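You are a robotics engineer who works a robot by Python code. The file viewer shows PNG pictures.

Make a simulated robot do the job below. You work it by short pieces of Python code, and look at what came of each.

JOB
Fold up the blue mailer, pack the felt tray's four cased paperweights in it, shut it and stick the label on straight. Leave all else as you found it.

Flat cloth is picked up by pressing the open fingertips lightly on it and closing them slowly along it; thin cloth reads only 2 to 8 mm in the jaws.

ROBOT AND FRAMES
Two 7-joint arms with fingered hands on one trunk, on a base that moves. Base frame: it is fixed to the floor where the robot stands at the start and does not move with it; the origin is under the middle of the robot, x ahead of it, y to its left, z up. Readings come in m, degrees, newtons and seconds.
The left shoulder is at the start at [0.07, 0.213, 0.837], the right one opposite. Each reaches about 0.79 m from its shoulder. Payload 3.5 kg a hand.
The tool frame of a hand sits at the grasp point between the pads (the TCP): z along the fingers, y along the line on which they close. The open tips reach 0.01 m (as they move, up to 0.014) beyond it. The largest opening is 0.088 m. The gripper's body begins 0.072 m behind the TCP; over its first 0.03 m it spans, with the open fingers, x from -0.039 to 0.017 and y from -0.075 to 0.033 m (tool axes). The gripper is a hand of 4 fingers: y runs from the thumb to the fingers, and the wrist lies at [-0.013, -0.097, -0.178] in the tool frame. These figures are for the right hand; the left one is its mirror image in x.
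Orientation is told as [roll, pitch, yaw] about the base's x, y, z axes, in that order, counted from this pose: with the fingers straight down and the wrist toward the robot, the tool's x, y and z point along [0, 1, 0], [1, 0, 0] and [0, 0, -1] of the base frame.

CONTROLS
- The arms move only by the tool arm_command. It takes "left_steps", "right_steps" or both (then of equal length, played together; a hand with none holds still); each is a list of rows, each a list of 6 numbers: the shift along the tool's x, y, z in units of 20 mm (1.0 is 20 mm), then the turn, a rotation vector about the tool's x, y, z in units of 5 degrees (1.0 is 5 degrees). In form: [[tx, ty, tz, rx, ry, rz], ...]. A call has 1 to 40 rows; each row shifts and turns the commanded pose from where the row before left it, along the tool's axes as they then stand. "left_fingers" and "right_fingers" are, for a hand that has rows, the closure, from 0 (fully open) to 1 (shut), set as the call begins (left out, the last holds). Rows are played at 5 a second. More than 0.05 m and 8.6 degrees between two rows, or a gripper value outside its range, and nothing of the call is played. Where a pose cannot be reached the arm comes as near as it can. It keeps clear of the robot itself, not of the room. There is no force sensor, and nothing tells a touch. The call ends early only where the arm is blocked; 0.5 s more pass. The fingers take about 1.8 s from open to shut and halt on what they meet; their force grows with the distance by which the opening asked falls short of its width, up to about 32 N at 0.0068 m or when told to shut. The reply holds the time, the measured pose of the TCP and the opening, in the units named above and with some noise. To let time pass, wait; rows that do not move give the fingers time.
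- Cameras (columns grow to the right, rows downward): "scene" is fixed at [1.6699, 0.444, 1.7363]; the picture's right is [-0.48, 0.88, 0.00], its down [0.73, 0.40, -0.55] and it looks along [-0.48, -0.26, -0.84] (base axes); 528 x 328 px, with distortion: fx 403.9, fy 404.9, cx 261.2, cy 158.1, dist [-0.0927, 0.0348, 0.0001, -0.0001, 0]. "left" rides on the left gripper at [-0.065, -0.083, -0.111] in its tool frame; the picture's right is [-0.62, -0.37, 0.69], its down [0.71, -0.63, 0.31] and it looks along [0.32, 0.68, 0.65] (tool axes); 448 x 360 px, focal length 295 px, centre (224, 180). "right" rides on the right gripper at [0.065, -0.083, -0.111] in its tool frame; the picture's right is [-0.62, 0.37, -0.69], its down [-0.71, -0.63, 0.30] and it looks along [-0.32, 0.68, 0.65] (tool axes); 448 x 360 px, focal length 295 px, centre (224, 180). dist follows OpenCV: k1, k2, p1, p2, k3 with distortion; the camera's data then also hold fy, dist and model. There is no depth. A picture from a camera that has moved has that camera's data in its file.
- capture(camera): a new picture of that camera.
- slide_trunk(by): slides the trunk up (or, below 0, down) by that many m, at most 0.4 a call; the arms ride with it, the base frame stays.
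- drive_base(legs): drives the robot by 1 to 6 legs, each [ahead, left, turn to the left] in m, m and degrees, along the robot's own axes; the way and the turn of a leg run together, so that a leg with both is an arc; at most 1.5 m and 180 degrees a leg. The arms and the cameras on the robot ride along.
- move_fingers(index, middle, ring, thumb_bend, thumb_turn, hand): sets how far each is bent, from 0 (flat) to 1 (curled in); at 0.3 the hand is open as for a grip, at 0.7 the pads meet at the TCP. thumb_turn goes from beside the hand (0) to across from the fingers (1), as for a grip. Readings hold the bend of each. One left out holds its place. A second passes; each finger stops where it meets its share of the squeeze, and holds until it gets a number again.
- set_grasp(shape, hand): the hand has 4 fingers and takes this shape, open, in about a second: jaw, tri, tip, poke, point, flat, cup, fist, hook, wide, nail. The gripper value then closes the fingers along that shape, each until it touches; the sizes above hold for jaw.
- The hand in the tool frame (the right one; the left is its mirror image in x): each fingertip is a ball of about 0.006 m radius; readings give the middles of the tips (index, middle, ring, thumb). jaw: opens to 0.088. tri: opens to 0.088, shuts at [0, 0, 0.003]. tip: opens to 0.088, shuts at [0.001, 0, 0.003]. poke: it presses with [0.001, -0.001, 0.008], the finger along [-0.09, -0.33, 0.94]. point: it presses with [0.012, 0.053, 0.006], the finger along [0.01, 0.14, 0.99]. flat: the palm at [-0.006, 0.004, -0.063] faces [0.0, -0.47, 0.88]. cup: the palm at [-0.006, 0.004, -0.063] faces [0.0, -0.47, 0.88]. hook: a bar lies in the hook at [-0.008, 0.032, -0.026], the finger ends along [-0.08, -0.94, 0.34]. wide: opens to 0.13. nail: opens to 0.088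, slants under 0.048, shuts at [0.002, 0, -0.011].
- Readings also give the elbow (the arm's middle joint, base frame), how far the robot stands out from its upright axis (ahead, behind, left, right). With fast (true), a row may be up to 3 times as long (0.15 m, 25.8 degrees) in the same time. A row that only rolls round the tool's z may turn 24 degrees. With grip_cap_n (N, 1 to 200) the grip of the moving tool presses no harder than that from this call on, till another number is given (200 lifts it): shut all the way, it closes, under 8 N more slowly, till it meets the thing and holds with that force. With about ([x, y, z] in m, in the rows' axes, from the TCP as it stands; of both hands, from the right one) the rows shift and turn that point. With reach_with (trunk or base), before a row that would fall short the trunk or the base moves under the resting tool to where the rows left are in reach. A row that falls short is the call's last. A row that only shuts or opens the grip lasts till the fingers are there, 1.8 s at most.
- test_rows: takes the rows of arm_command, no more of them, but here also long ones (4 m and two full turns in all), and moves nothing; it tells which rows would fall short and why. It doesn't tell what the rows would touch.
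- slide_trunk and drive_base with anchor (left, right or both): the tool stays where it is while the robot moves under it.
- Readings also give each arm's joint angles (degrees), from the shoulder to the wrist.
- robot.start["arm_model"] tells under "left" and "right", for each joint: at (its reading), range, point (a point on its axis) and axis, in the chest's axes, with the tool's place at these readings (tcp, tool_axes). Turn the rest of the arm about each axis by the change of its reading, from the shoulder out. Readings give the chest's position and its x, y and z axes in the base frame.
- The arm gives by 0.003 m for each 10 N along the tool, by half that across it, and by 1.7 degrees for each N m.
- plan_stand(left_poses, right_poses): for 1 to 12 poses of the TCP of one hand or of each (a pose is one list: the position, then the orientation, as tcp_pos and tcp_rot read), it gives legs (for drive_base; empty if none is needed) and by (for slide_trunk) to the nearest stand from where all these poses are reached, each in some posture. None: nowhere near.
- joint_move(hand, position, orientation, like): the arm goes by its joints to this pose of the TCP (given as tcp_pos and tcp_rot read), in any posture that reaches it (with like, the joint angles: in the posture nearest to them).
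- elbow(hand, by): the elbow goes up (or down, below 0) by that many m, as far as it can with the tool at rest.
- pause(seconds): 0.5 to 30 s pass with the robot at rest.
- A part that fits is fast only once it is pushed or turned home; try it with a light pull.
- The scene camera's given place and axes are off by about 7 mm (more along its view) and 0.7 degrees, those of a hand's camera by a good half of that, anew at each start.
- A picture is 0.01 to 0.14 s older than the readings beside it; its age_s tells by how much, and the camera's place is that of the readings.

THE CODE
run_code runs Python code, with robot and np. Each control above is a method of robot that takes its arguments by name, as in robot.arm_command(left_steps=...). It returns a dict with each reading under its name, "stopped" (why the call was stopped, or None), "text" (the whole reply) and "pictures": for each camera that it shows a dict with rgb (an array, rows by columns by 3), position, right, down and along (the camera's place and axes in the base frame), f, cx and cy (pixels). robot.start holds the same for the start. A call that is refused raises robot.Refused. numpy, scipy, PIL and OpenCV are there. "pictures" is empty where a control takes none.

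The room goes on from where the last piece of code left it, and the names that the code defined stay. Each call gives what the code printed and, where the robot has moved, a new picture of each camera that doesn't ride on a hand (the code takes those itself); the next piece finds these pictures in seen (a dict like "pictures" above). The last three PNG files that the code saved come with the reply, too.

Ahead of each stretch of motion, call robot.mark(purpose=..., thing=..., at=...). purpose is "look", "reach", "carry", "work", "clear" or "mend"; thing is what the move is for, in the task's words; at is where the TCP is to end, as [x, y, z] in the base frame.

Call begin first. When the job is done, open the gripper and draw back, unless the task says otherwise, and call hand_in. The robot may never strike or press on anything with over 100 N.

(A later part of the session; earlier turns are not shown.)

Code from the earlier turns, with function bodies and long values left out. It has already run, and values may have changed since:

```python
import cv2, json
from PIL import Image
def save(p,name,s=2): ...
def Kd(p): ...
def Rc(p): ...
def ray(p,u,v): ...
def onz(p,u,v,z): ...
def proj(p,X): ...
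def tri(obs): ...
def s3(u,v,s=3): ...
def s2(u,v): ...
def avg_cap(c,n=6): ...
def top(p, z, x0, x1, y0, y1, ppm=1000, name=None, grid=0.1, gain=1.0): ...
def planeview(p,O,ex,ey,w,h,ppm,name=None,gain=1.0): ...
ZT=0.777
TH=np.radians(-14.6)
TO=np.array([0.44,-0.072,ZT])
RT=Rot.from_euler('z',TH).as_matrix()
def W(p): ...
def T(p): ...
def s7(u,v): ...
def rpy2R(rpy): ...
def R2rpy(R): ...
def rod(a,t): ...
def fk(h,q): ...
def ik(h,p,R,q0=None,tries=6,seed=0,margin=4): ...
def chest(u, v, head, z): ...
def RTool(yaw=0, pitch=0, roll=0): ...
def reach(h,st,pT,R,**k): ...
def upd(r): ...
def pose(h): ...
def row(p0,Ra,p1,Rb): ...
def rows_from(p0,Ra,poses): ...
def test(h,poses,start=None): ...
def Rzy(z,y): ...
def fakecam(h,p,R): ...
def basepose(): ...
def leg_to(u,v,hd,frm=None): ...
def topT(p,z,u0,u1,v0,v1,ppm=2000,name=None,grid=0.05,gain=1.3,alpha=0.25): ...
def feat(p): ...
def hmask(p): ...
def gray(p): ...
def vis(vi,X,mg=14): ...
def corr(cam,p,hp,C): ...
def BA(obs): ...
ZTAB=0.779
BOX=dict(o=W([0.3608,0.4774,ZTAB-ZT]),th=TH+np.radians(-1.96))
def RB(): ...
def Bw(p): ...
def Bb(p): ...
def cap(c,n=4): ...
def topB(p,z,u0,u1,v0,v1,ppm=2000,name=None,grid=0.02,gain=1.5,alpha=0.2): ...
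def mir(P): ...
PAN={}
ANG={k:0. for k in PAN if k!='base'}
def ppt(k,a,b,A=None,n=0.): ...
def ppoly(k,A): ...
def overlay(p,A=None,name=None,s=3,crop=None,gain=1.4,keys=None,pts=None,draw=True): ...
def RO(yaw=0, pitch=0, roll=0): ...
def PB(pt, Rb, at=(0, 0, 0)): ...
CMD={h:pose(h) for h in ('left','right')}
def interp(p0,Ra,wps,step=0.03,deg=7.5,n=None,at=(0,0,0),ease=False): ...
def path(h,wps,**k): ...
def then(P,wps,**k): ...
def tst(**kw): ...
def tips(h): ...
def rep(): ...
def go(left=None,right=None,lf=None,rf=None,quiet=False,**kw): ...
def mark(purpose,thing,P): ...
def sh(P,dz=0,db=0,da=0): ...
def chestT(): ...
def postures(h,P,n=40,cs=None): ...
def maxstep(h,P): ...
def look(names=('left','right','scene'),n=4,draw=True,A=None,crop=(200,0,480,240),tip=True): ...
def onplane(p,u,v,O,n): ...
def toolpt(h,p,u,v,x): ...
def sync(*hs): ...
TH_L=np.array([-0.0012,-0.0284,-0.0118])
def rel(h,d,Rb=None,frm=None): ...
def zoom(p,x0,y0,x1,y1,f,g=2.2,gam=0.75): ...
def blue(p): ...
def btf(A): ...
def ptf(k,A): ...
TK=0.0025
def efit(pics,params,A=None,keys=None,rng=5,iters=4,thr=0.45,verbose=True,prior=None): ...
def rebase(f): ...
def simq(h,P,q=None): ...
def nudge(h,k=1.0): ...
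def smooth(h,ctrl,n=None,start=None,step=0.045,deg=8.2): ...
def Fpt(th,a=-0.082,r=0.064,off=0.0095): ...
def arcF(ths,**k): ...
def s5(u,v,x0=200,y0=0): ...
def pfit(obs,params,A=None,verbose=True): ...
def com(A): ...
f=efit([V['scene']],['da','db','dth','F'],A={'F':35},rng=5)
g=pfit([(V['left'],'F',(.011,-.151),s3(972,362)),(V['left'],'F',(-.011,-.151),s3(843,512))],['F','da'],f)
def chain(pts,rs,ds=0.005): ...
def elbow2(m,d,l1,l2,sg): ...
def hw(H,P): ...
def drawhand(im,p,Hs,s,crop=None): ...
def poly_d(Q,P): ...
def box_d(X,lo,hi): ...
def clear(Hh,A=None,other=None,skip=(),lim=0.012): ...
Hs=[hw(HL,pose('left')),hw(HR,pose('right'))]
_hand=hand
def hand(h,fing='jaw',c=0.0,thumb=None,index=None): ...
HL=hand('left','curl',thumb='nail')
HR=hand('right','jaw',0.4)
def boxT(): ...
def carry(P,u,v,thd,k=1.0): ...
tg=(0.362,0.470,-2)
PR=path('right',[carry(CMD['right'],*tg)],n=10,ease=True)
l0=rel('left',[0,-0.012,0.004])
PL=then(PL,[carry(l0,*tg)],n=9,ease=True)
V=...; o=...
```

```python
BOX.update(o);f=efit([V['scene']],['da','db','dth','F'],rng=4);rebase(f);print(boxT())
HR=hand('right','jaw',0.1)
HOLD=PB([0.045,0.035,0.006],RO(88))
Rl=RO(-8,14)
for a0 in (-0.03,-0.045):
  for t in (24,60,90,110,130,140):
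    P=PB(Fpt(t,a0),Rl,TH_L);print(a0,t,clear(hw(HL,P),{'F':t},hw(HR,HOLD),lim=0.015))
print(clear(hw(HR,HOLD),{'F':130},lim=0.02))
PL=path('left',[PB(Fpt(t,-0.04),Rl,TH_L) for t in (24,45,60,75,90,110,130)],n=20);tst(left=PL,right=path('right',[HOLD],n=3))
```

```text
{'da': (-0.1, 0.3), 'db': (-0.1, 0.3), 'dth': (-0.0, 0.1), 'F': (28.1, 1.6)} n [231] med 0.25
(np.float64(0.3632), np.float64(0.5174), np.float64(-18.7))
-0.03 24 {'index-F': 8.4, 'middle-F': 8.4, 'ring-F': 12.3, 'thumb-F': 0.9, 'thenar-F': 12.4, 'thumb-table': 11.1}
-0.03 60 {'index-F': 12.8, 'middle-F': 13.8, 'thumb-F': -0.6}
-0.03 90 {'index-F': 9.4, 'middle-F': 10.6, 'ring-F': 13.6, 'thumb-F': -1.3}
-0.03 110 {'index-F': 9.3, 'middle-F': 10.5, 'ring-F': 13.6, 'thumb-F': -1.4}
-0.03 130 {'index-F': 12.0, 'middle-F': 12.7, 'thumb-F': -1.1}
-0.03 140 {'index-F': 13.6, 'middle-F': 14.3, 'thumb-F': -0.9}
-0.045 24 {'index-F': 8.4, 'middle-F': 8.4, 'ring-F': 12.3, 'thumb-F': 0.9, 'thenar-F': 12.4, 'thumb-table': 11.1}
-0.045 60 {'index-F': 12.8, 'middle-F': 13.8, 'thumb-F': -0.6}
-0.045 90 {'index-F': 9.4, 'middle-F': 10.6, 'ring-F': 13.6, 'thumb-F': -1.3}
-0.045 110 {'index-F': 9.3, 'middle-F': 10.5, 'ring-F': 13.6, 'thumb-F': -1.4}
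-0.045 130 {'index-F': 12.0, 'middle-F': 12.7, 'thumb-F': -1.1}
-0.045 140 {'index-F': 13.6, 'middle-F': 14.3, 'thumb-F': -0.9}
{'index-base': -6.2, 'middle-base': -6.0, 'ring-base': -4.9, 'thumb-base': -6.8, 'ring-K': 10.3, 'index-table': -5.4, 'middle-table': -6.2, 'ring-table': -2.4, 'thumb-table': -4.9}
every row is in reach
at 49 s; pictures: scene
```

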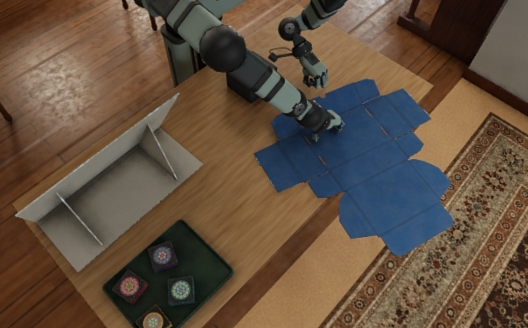

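```python
PR=smooth('right',[rel('right',[0,0,0.012]),PB([0.045,0.035,0.026],RO(88)),PB([0.045,0.035,0.017],RO(88))],8);PR=then(PR,[HOLD],n=3)
p1=PB(Fpt(27,-0.028),Rl,TH_L)
PL=smooth('left',[rel('left',[0,-0.03,0],frm=p1),p1],11)
print([clear(hw(HL,P),{'F':30},lim=0.003) for P in PL])
mark('mend','blue mailer (hold it more firmly)',PR);go(left=PL,right=PR,rf=0.1)
PL=path('left',[PB(Fpt(t,-0.028),Rl,TH_L) for t in np.arange(30,91,5)],step=0.009,at=TH_L)
mark('work','blue mailer (front wall)',PL);go(left=PL)
V=look(A={'F':90},crop=(200,0,480,280));f=efit([V['scene']],['da','db','dth','F'],A={'F':88},rng=5)
```

```text
[{}, {}, {'middle-F': 2.1}, {'index-F': -1.1, 'middle-F': -2.1, 'ring-F': 2.0}, {'index-F': -4.6, 'middle-F': -5.3, 'ring-F': -1.8}, {'index-F': -6.3, 'middle-F': -6.5, 'ring-F': -3.1}, {'index-F': -2.1, 'middle-F': -2.0, 'ring-F': 1.6}, {'index-F': 1.4, 'middle-F': 1.5}, {}, {}, {}]
!! None ["left joints allow a turn about the tool's z of: [140.0, -10.0]", "right joints allow a turn about the tool's z of: [110.0, -40.0]"]
left tcp [-0.0245 -0.1069  0.0181] err mm [0.5 0.1 0.8] deg [ 0.   0.3 -0.2] gap 0.0161 bend [0.93, 0.93, 0.95, 0.38, 1.0] 
   tips [[-23.2, -128.0, 52.1], [-33.0, -118.6, 55.7], [-48.4, -120.8, 61.2], [-27.6, -136.8, 23.7]] q [101.7, 6.8, 3.3, 117.9, -37.3, 56.0, -56.4] elbow [-0.14 -0.22  0.44]
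right tcp [0.0442 0.0367 0.0124] err mm [-0.8  1.7  6.4] deg [ 0.3  1.1 -0.3] gap 0.0783 bend [0.33, 0.35, 0.34, 0.35, 0.97] 
   tips [[-1.5, 33.4, 8.8], [0.1, 47.7, 10.7], [-0.9, 61.8, 13.6], [91.3, 34.4, 9.1]] q [90.3, 7.4, 38.4, 64.7, 1.0, -18.5, -81.7] elbow [ 0.33 -0.09  0.38]
t 51.3 chest z 1.1861
!! None ["left joints allow a turn about the tool's z of: [160.0, -10.0]"]
left tcp [-0.0261 -0.0569  0.0612] err mm [-1.1 -1.6  0.5] deg [ 0.   0.3 -0.1] gap 0.0174 bend [0.93, 0.93, 0.95, 0.38, 1.0] 
   tips [[-24.7, -77.9, 95.2], [-34.6, -68.5, 98.8], [-49.9, -70.8, 104.3], [-29.6, -87.4, 64.1]] q [112.0, 6.7, 9.8, 115.8, -18.5, 47.3, -40.7] elbow [-0.13 -0.23  0.49]
right tcp [0.0444 0.0373 0.0126] err mm [-0.6  2.3  6.6] deg [ 0.5  0.9 -0.2] gap 0.0795 bend [0.35, 0.35, 0.34, 0.32, 0.98] 
   tips [[1.6, 33.3, 9.7], [-0.8, 47.9, 10.8], [-0.8, 62.4, 13.7], [89.2, 36.0, 9.5]] q [90.5, 7.3, 38.3, 64.8, 1.1, -18.2, -81.7] elbow [ 0.32 -0.08  0.39]
t 53.4 chest z 1.186
{'da': (-0.8, 0.3), 'db': (0.8, 0.3), 'dth': (-0.4, 0.1), 'F': (84.2, 0.5)} n [210] med 0.27
at 53 s; pictures: scene, left.png, right.png, scene.png
```

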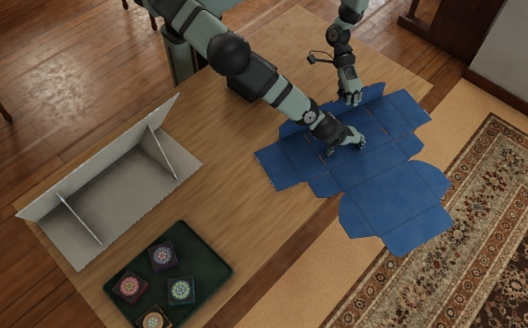

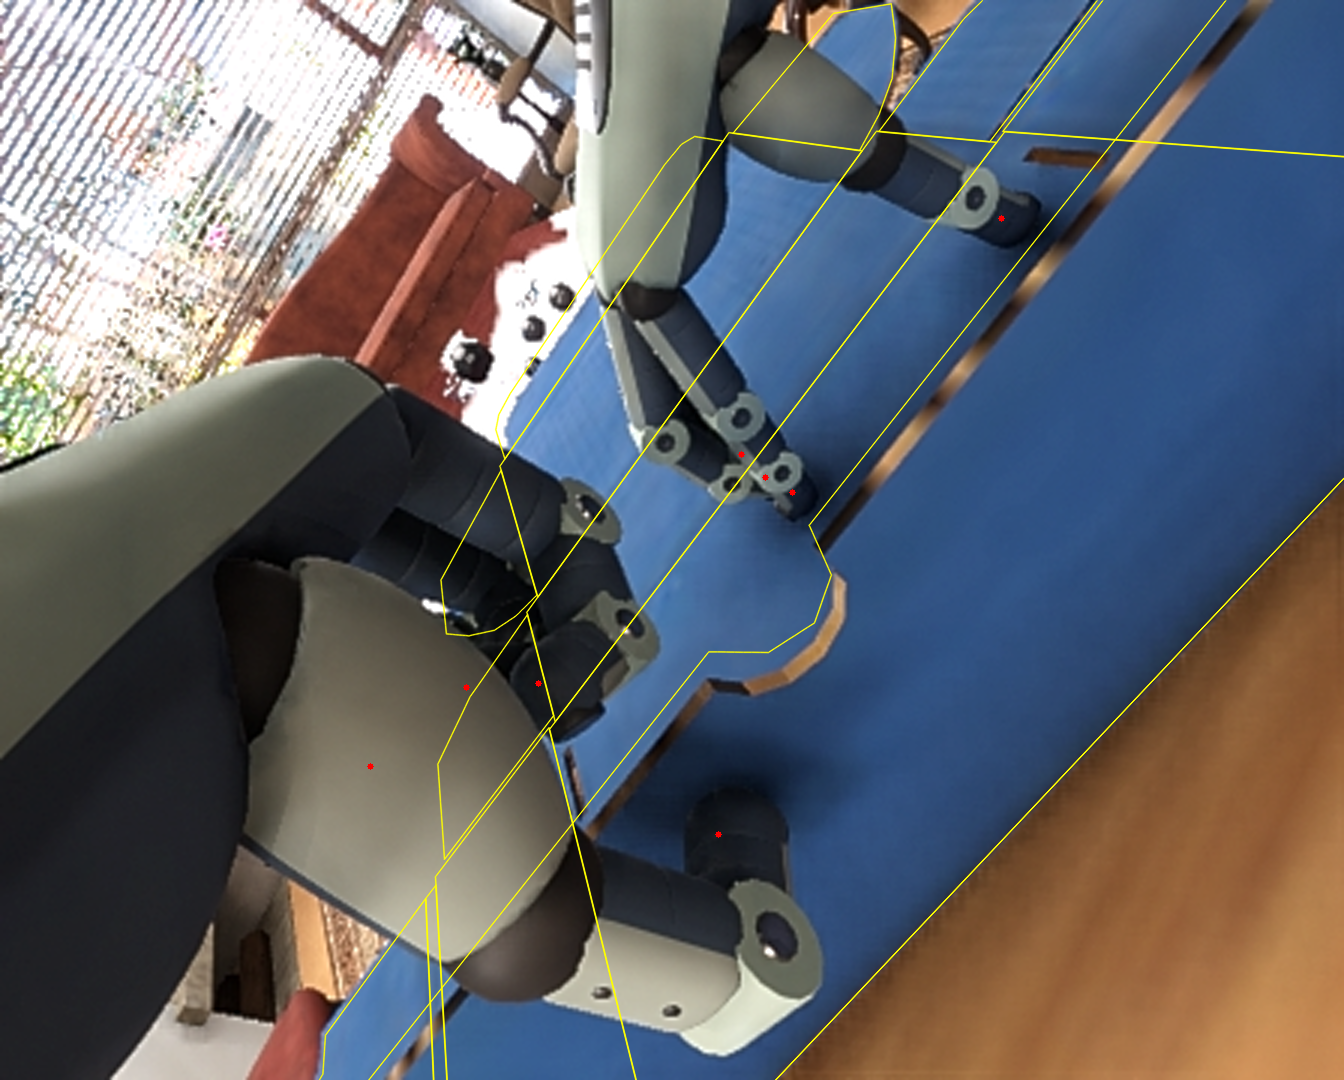

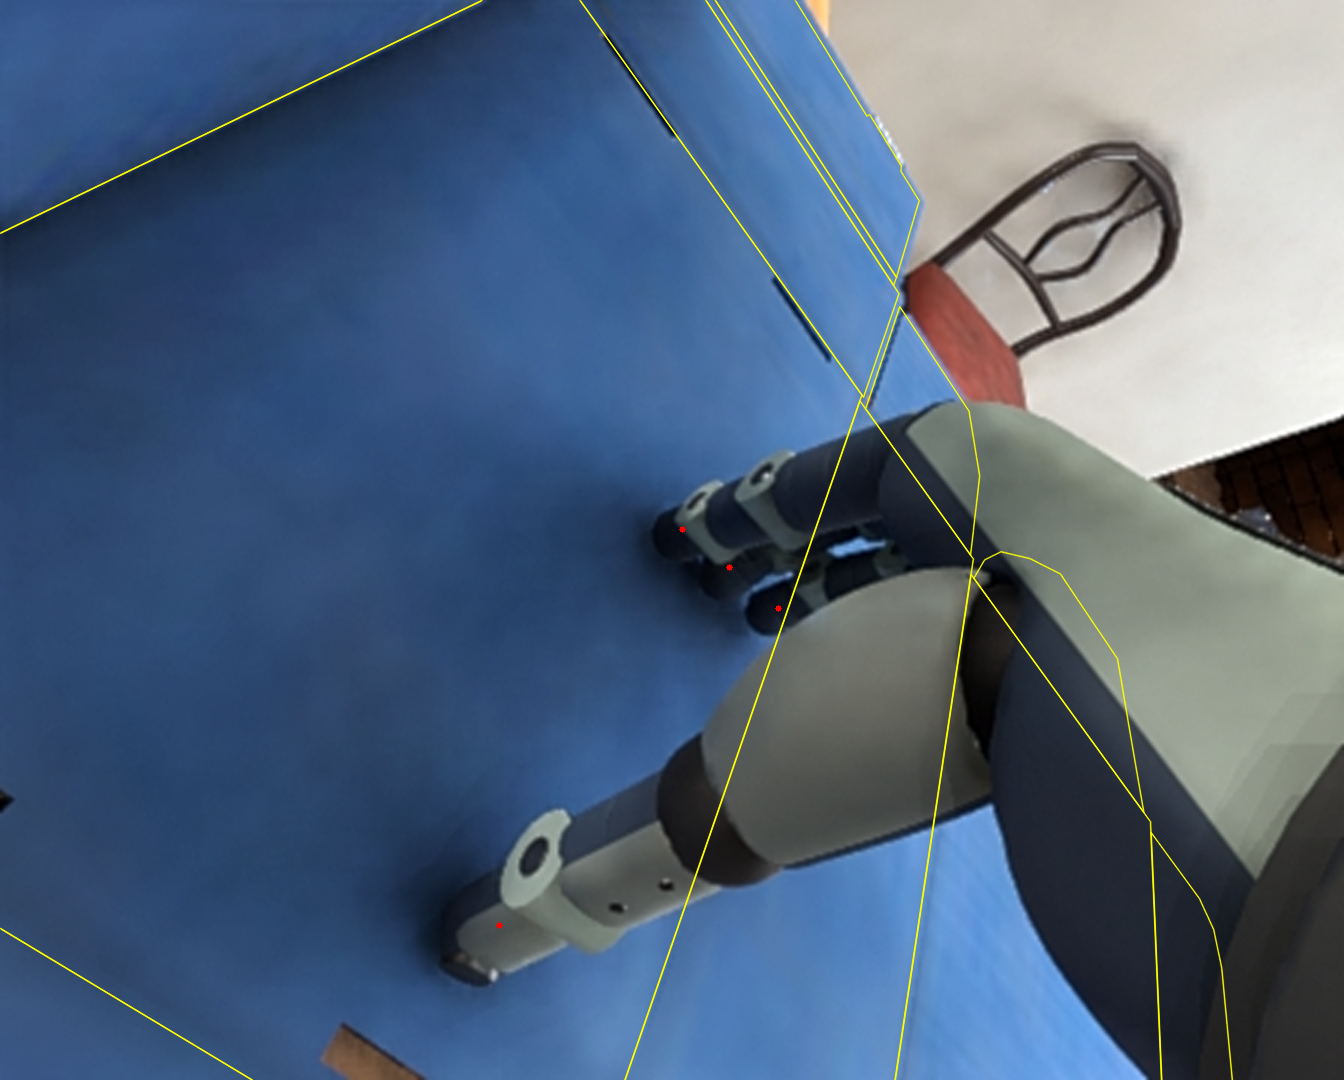

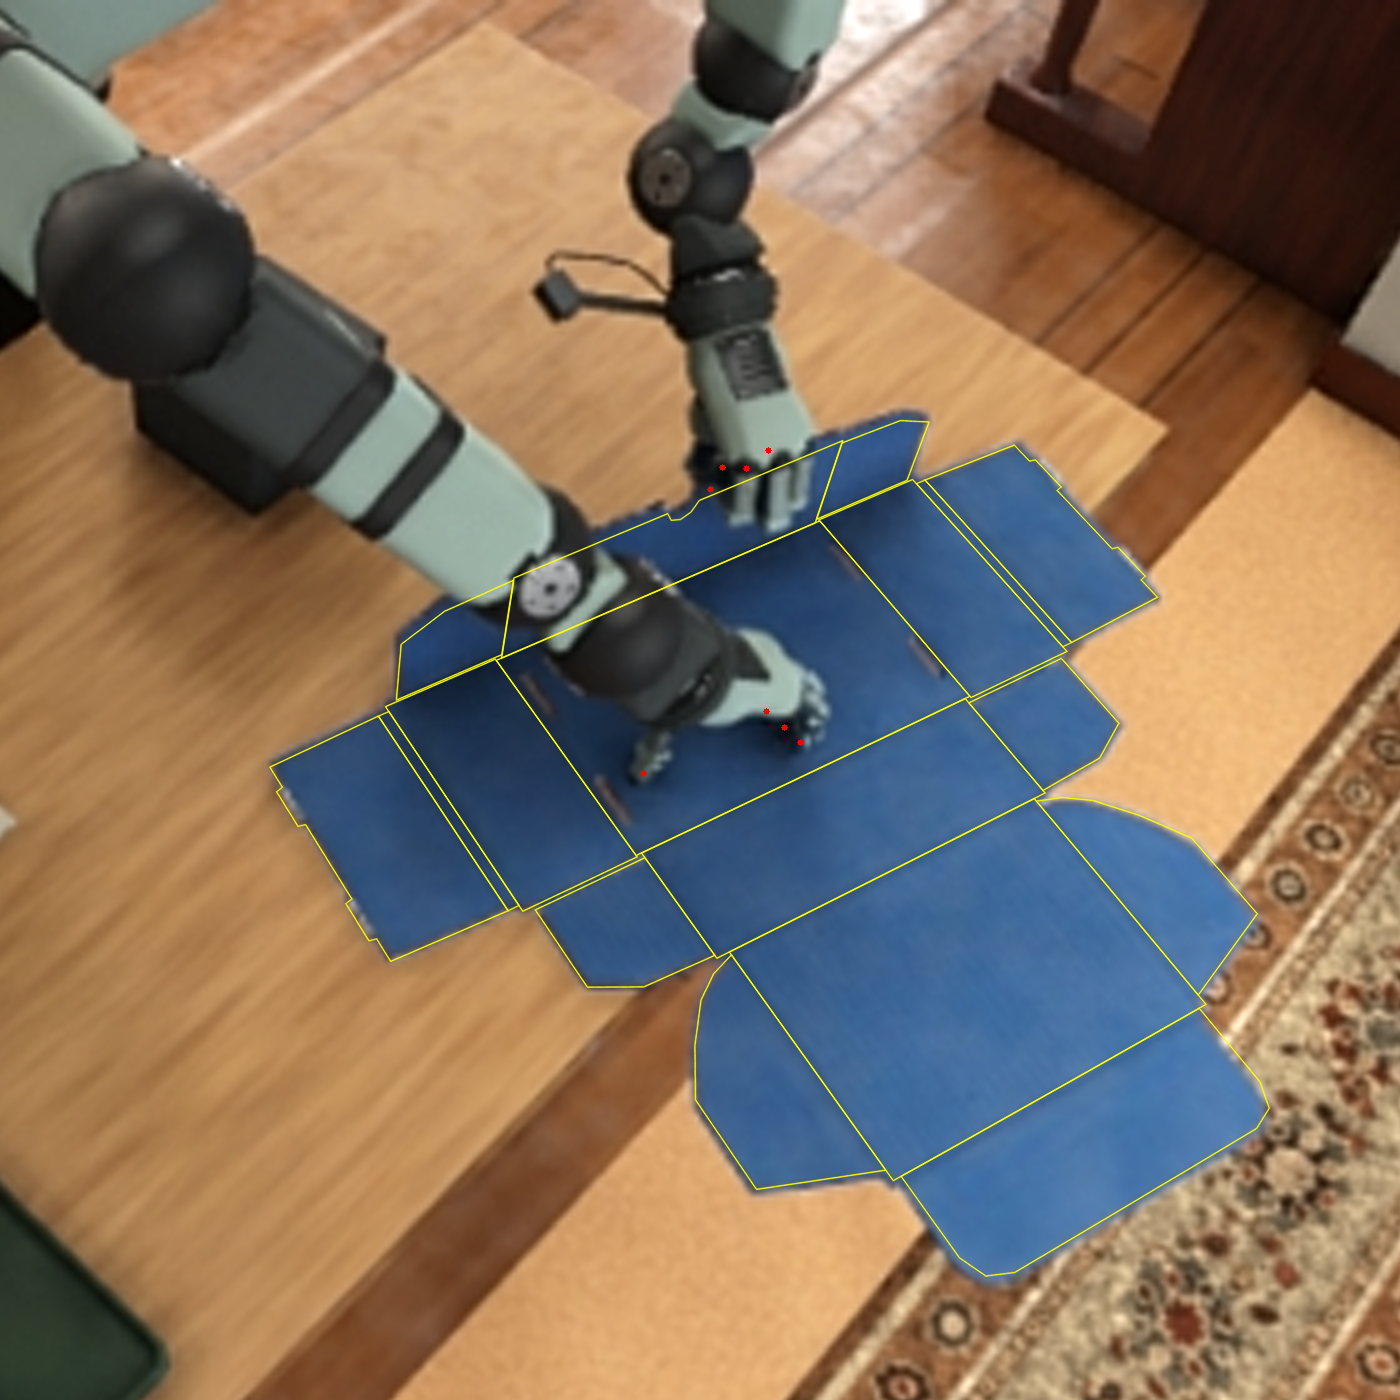

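```python
PL=path('left',[PB(Fpt(t,-0.028),Rl,TH_L) for t in np.arange(94,135,5)],step=0.009,at=TH_L)
go(left=PL,quiet=True)
Va=look(('left','scene'),n=1,A={'F':128},crop=(200,0,480,280));Image.open('left.png').save('a.png')
PL=path('left',[PB(Fpt(t,-0.028),Rl,TH_L) for t in np.arange(128,77,-5)],step=0.012,at=TH_L)
mark('clear','blue mailer (front wall)',PL);go(left=PL)
V=look(('left','scene'),A={'F':88},crop=(200,0,480,280));f=efit([V['scene']],['da','db','dth','F'],A={'F':85},rng=5)
```

```text
!! None ["left joints allow a turn about the tool's z of: [210.0, -140.0]"]
!! None ["left joints allow a turn about the tool's z of: [150.0, -10.0]"]
left tcp [-0.0235 -0.0692  0.059 ] err mm [ 1.5 -0.9  1.7] deg [ 0.1  0.3 -0.1] gap 0.0162 bend [0.93, 0.93, 0.95, 0.38, 1.0] 
   tips [[-22.2, -90.3, 93.0], [-32.0, -80.9, 96.5], [-47.4, -83.1, 102.1], [-26.6, -99.3, 64.0]] q [111.9, 7.6, 9.6, 118.1, -20.1, 49.2, -43.1] elbow [-0.13 -0.23  0.49]
right tcp [0.0444 0.0378 0.0119] err mm [-0.6  2.8  5.9] deg [ 0.6  1.  -0.3] gap 0.0783 bend [0.35, 0.35, 0.34, 0.36, 0.98] 
   tips [[1.8, 34.8, 9.0], [0.2, 49.7, 9.6], [-0.7, 63.0, 13.1], [90.0, 36.1, 9.3]] q [90.8, 7.4, 38.4, 65.2, 1.2, -18.0, -81.6] elbow [ 0.32 -0.08  0.39]
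t 56.6 chest z 1.1852
{'da': (-1.4, 0.4), 'db': (2.3, 0.3), 'dth': (-1.0, 0.1), 'F': (77.0, 0.6)} n [213] med 0.27
at 57 s; pictures: scene, a.png, left.png, scene.png
```

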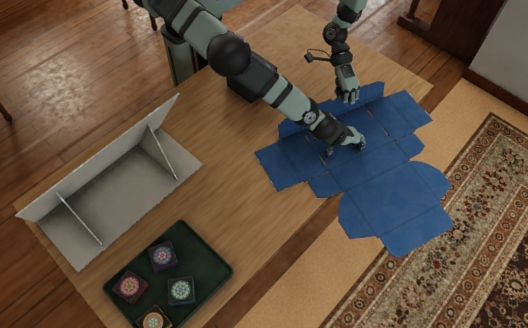

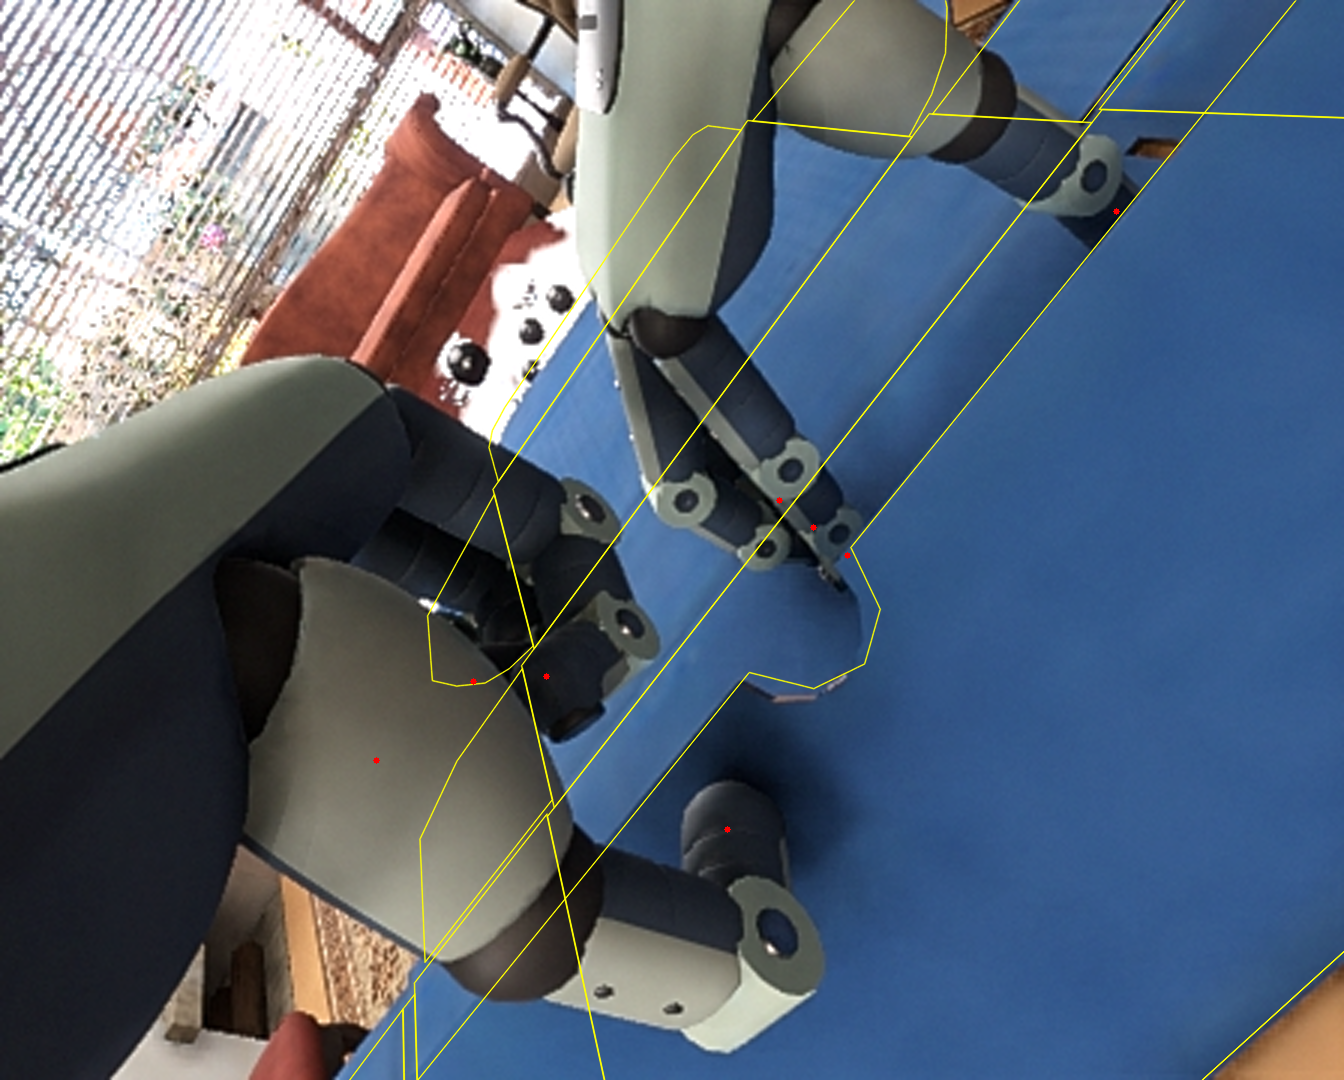

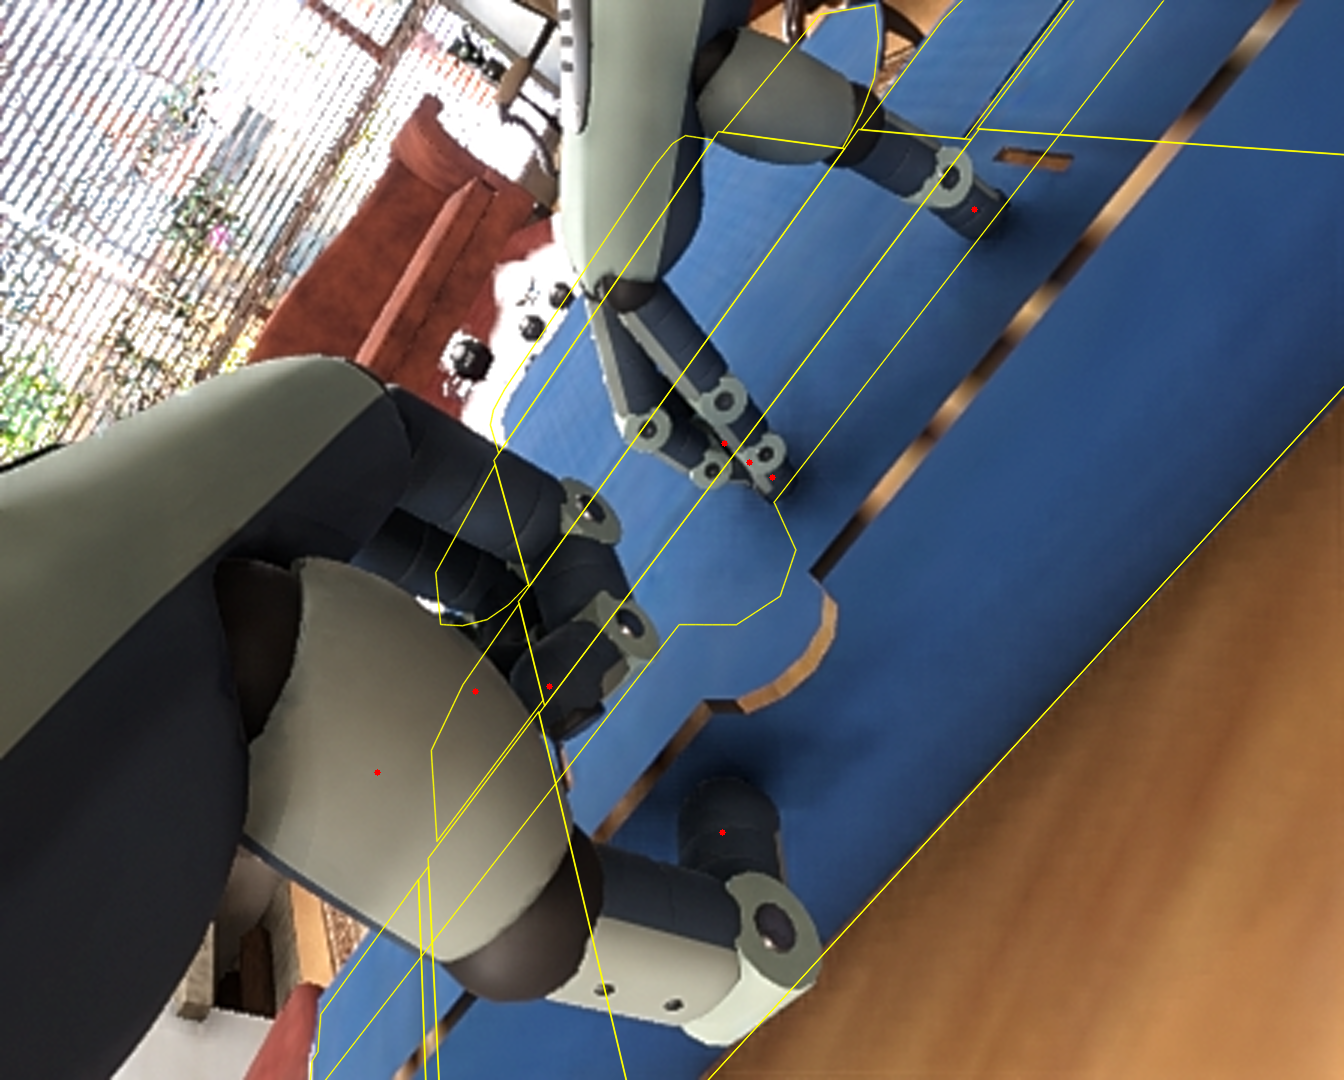

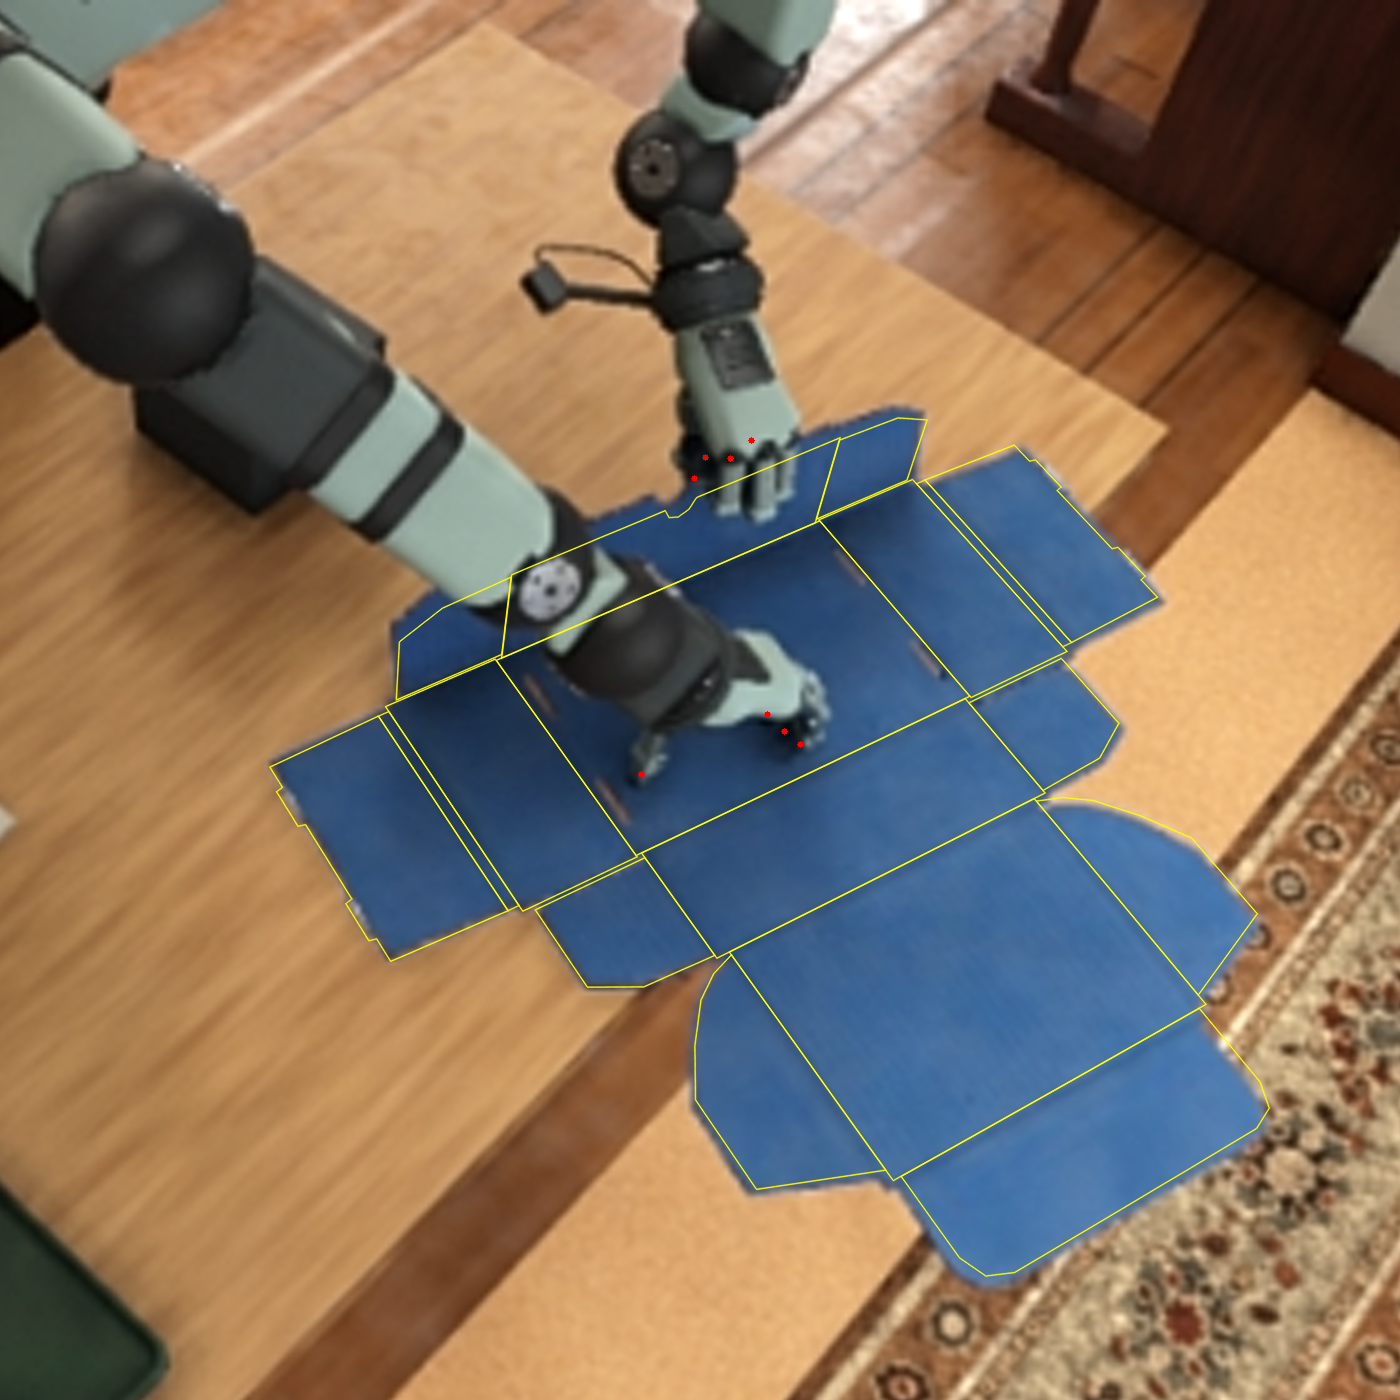

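```python
rebase(f);ANG['F']=77.
def chk(H,P,A=None,other=None,skip=(),lim=0.003):
    worst={}
    for i,p in enumerate(P):
        for k,v in clear(hw(H,p),A(i) if callable(A) else A,other,skip,lim).items():
            if v<worst.get(k,(9e9,))[0]: worst[k]=(v,i)
    return worst
ths=list(np.arange(84,151,6))+[150]
PL=[PB(Fpt(t,-0.034),Rl,TH_L) for t in ths]
w=chk(HL,PL,lambda i:{'F':ths[i]-4},hw(HR,pose('right')),lim=0.015);print(w, clear(hw(HR,pose('right')),{'F':147},skip=['base','table'],lim=0.02))
if all(v[0]>5 for k,v in w.items() if k.endswith('hand')) and tst(left=PL):
    mark('work','blue mailer (front wall)',PL);go(left=PL,quiet=True)
    Va=look(('left','scene'),n=1,A={'F':145},crop=(200,0,480,280));Image.open('left.png').save('a.png')
    PL=[PB(Fpt(t,-0.034),Rl,TH_L) for t in np.arange(142,77,-9)]
    mark('clear','blue mailer (front wall)',PL);go(left=PL)
    V=look(('left','scene'),A={'F':88},crop=(200,0,480,280));f=efit([V['scene']],['da','db','dth','F'],A={'F':85},rng=5)
```

```text
{'index-F': (12.3, 6), 'thumb-F': (-5.9, 3), 'middle-F': (13.5, 5), 'index-hand': (14.2, 11)} {'ring-K': 11.6}
every row is in reach
!! None ["left joints allow a turn about the tool's z of: [220.0, -120.0]"]
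!! None ["left joints allow a turn about the tool's z of: [160.0, -10.0]"]
left tcp [-0.0301 -0.0668  0.0576] err mm [ 0.8  0.5 -0.1] deg [ 0.1  0.5 -0.1] gap 0.0157 bend [0.93, 0.93, 0.95, 0.38, 1.0] 
   tips [[-28.7, -87.8, 91.6], [-38.5, -78.5, 95.2], [-53.9, -80.7, 100.8], [-33.3, -96.5, 61.6]] q [111.8, 7.9, 7.3, 116.6, -23.6, 46.8, -45.4] elbow [-0.13 -0.24  0.49]
right tcp [0.0451 0.0368 0.0127] err mm [-0.8  3.3  6.7] deg [ 0.7  1.1 -0.4] gap 0.0781 bend [0.35, 0.35, 0.34, 0.36, 0.98] 
   tips [[3.3, 32.6, 9.0], [-0.1, 47.9, 10.4], [-0.5, 61.3, 14.1], [91.1, 35.9, 9.3]] q [90.8, 7.4, 38.4, 65.2, 1.1, -17.9, -81.6] elbow [ 0.33 -0.08  0.39]
t 61.5 chest z 1.1846
{'da': (-0.0, 0.4), 'db': (2.2, 0.3), 'dth': (-0.6, 0.1), 'F': (76.5, 0.8)} n [219] med 0.47
at 62 s; pictures: scene, a.png, left.png, scene.png
```

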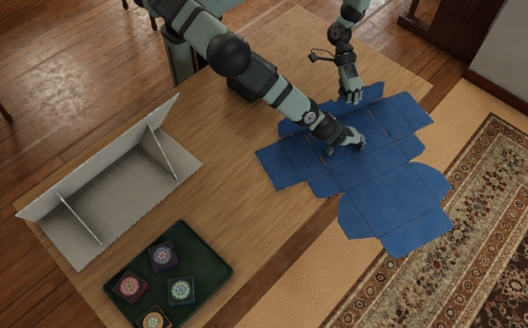

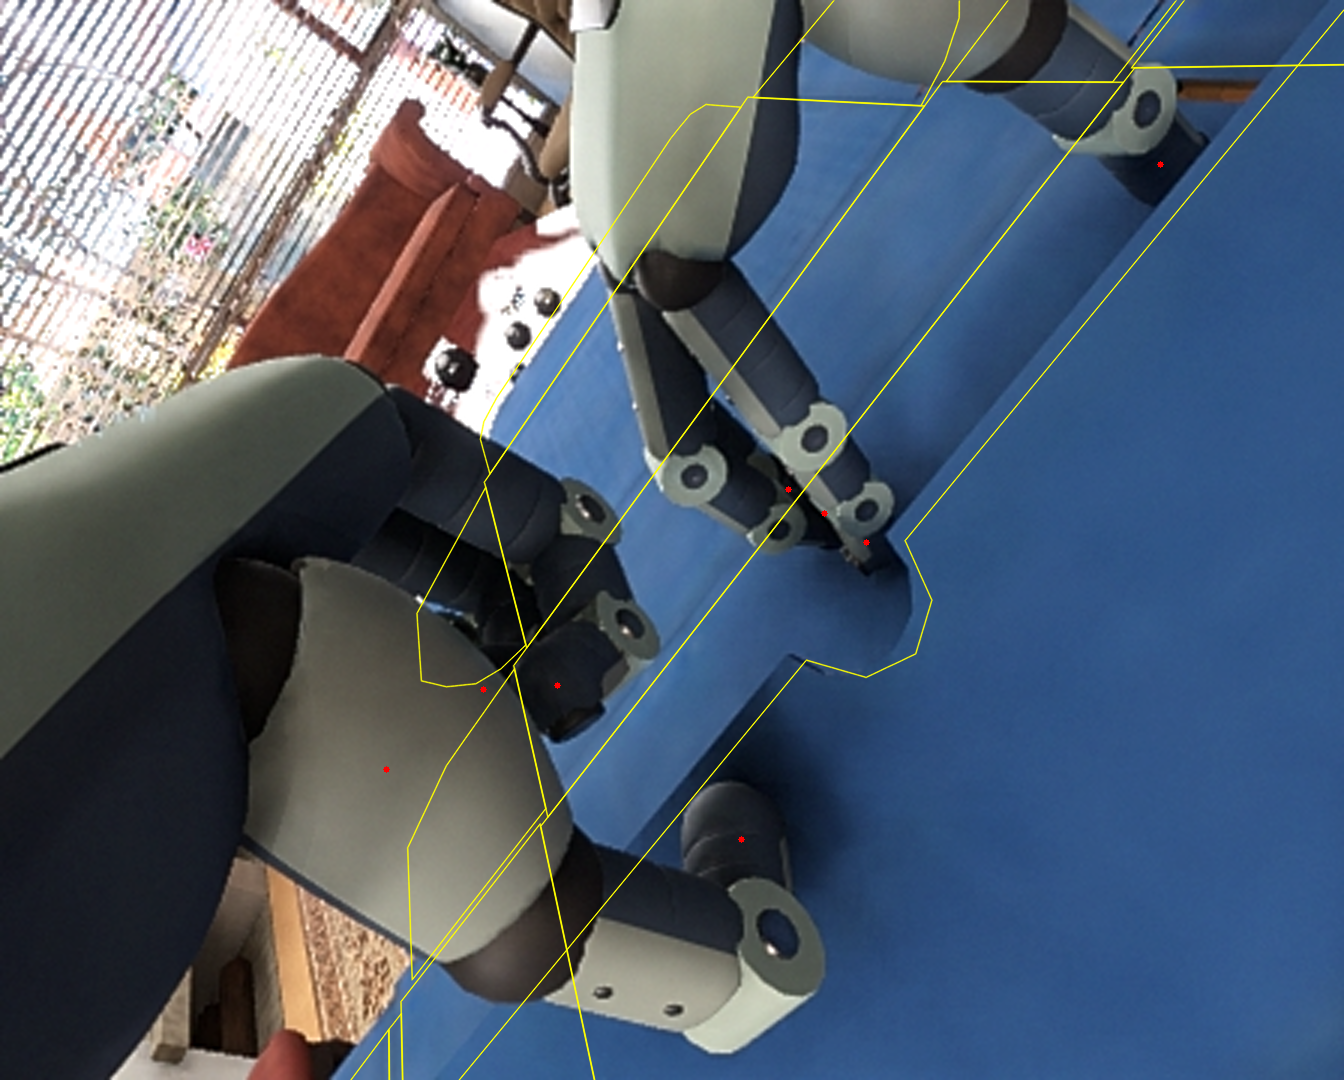

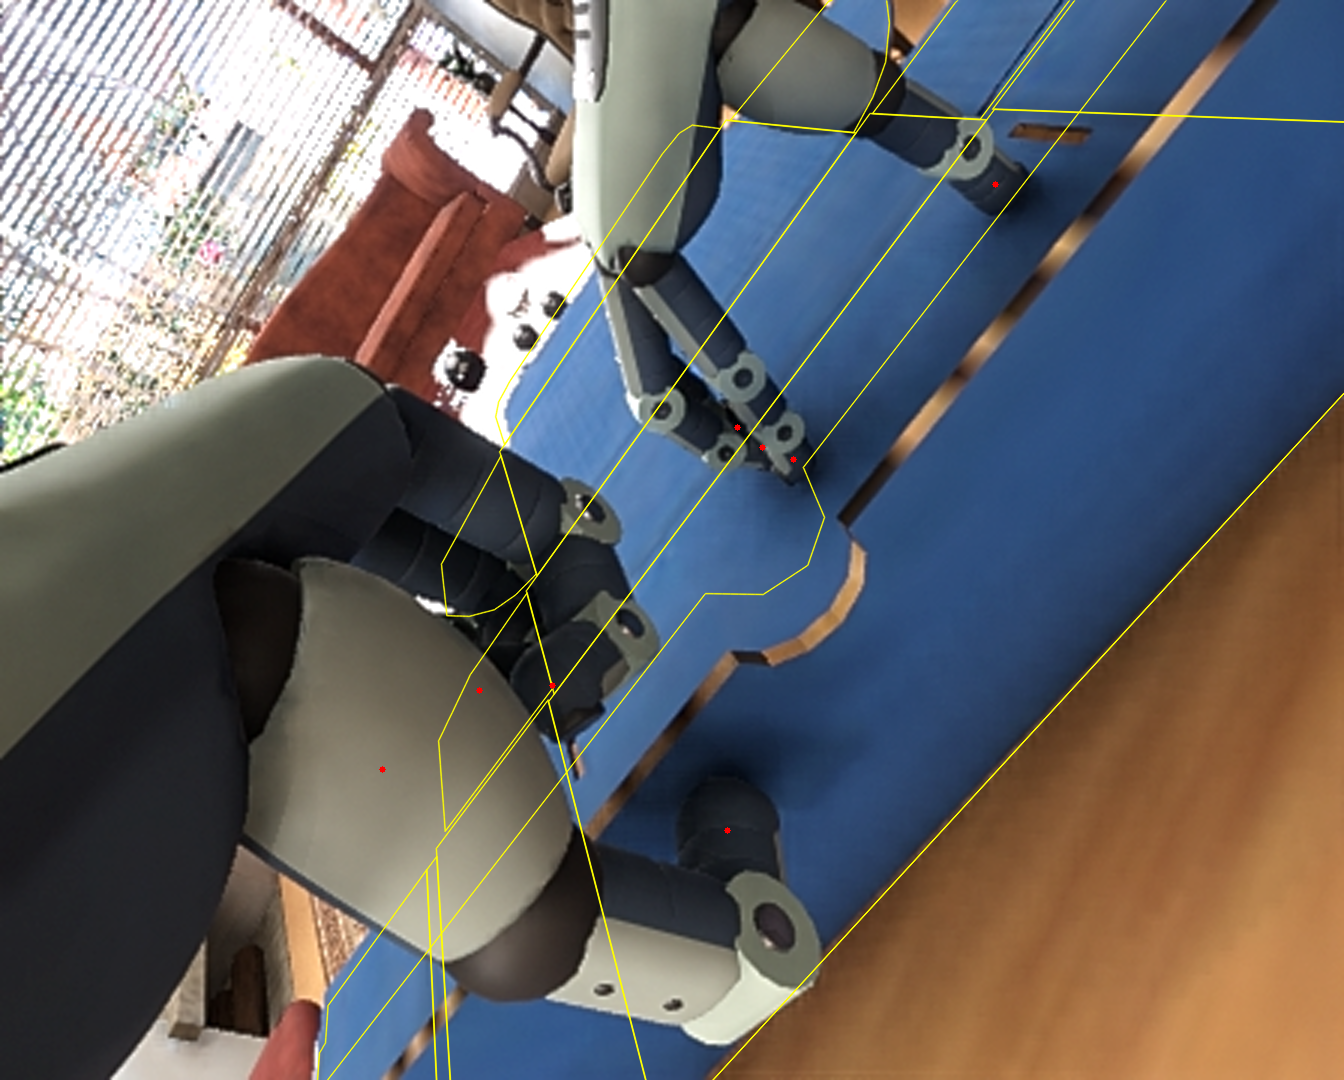

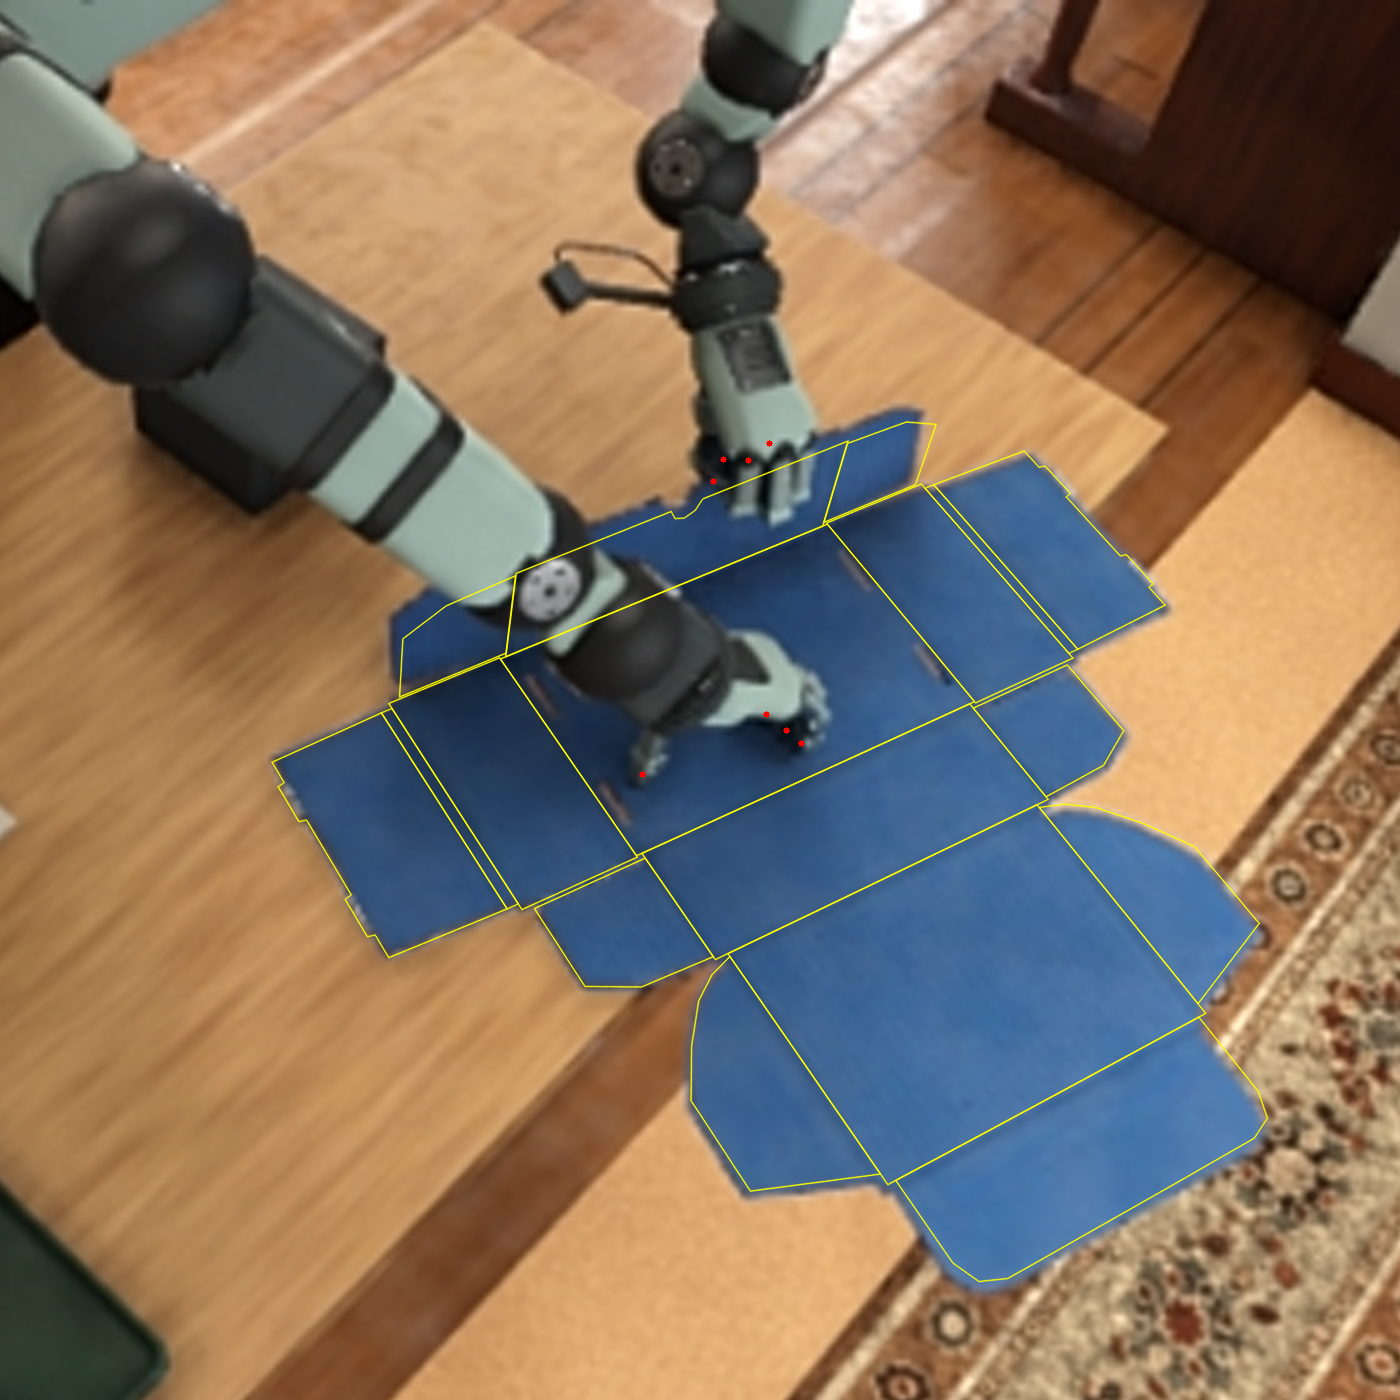

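```python
mark('reach','blue mailer (front wall)',CMD['left'][0])
r=upd(robot.set_grasp(shape='jaw',hand='left'));rep()
V=look(('left','scene','right'),A={'F':77},crop=(200,0,480,280));f=efit([V['scene']],['da','db','dth','F','rx','ry'],A={'F':75},rng=5)
```

```text
left tcp [-0.0302 -0.0666  0.0579] err mm [0.8 0.7 0.2] deg [ 0.   0.3 -0.1] gap 0.0791 bend [0.32, 0.35, 0.35, 0.35, 0.98] 
   tips [[-18.4, -20.3, 67.1], [-32.8, -22.0, 65.5], [-47.7, -20.4, 66.5], [-37.0, -113.0, 44.2]] q [111.9, 7.9, 7.3, 116.6, -23.6, 46.7, -45.3] elbow [-0.13 -0.24  0.49]
right tcp [0.0451 0.0368 0.0127] err mm [-0.8  3.3  6.7] deg [ 0.7  1.1 -0.4] gap 0.0781 bend [0.35, 0.35, 0.34, 0.36, 0.98] 
   tips [[3.3, 32.6, 9.0], [-0.1, 47.9, 10.4], [-0.5, 61.3, 14.1], [91.1, 35.9, 9.3]] q [90.8, 7.4, 38.4, 65.2, 1.1, -17.9, -81.6] elbow [ 0.33 -0.08  0.39]
t 62.4 chest z 1.1846
{'da': (-0.4, 0.4), 'db': (1.6, 0.4), 'dth': (-0.3, 0.1), 'F': (73.0, 0.8), 'rx': (-0.8, 0.2), 'ry': (-0.3, 0.2)} n [216] med 0.31
at 63 s; pictures: scene, left.png, scene.png, right.png
```

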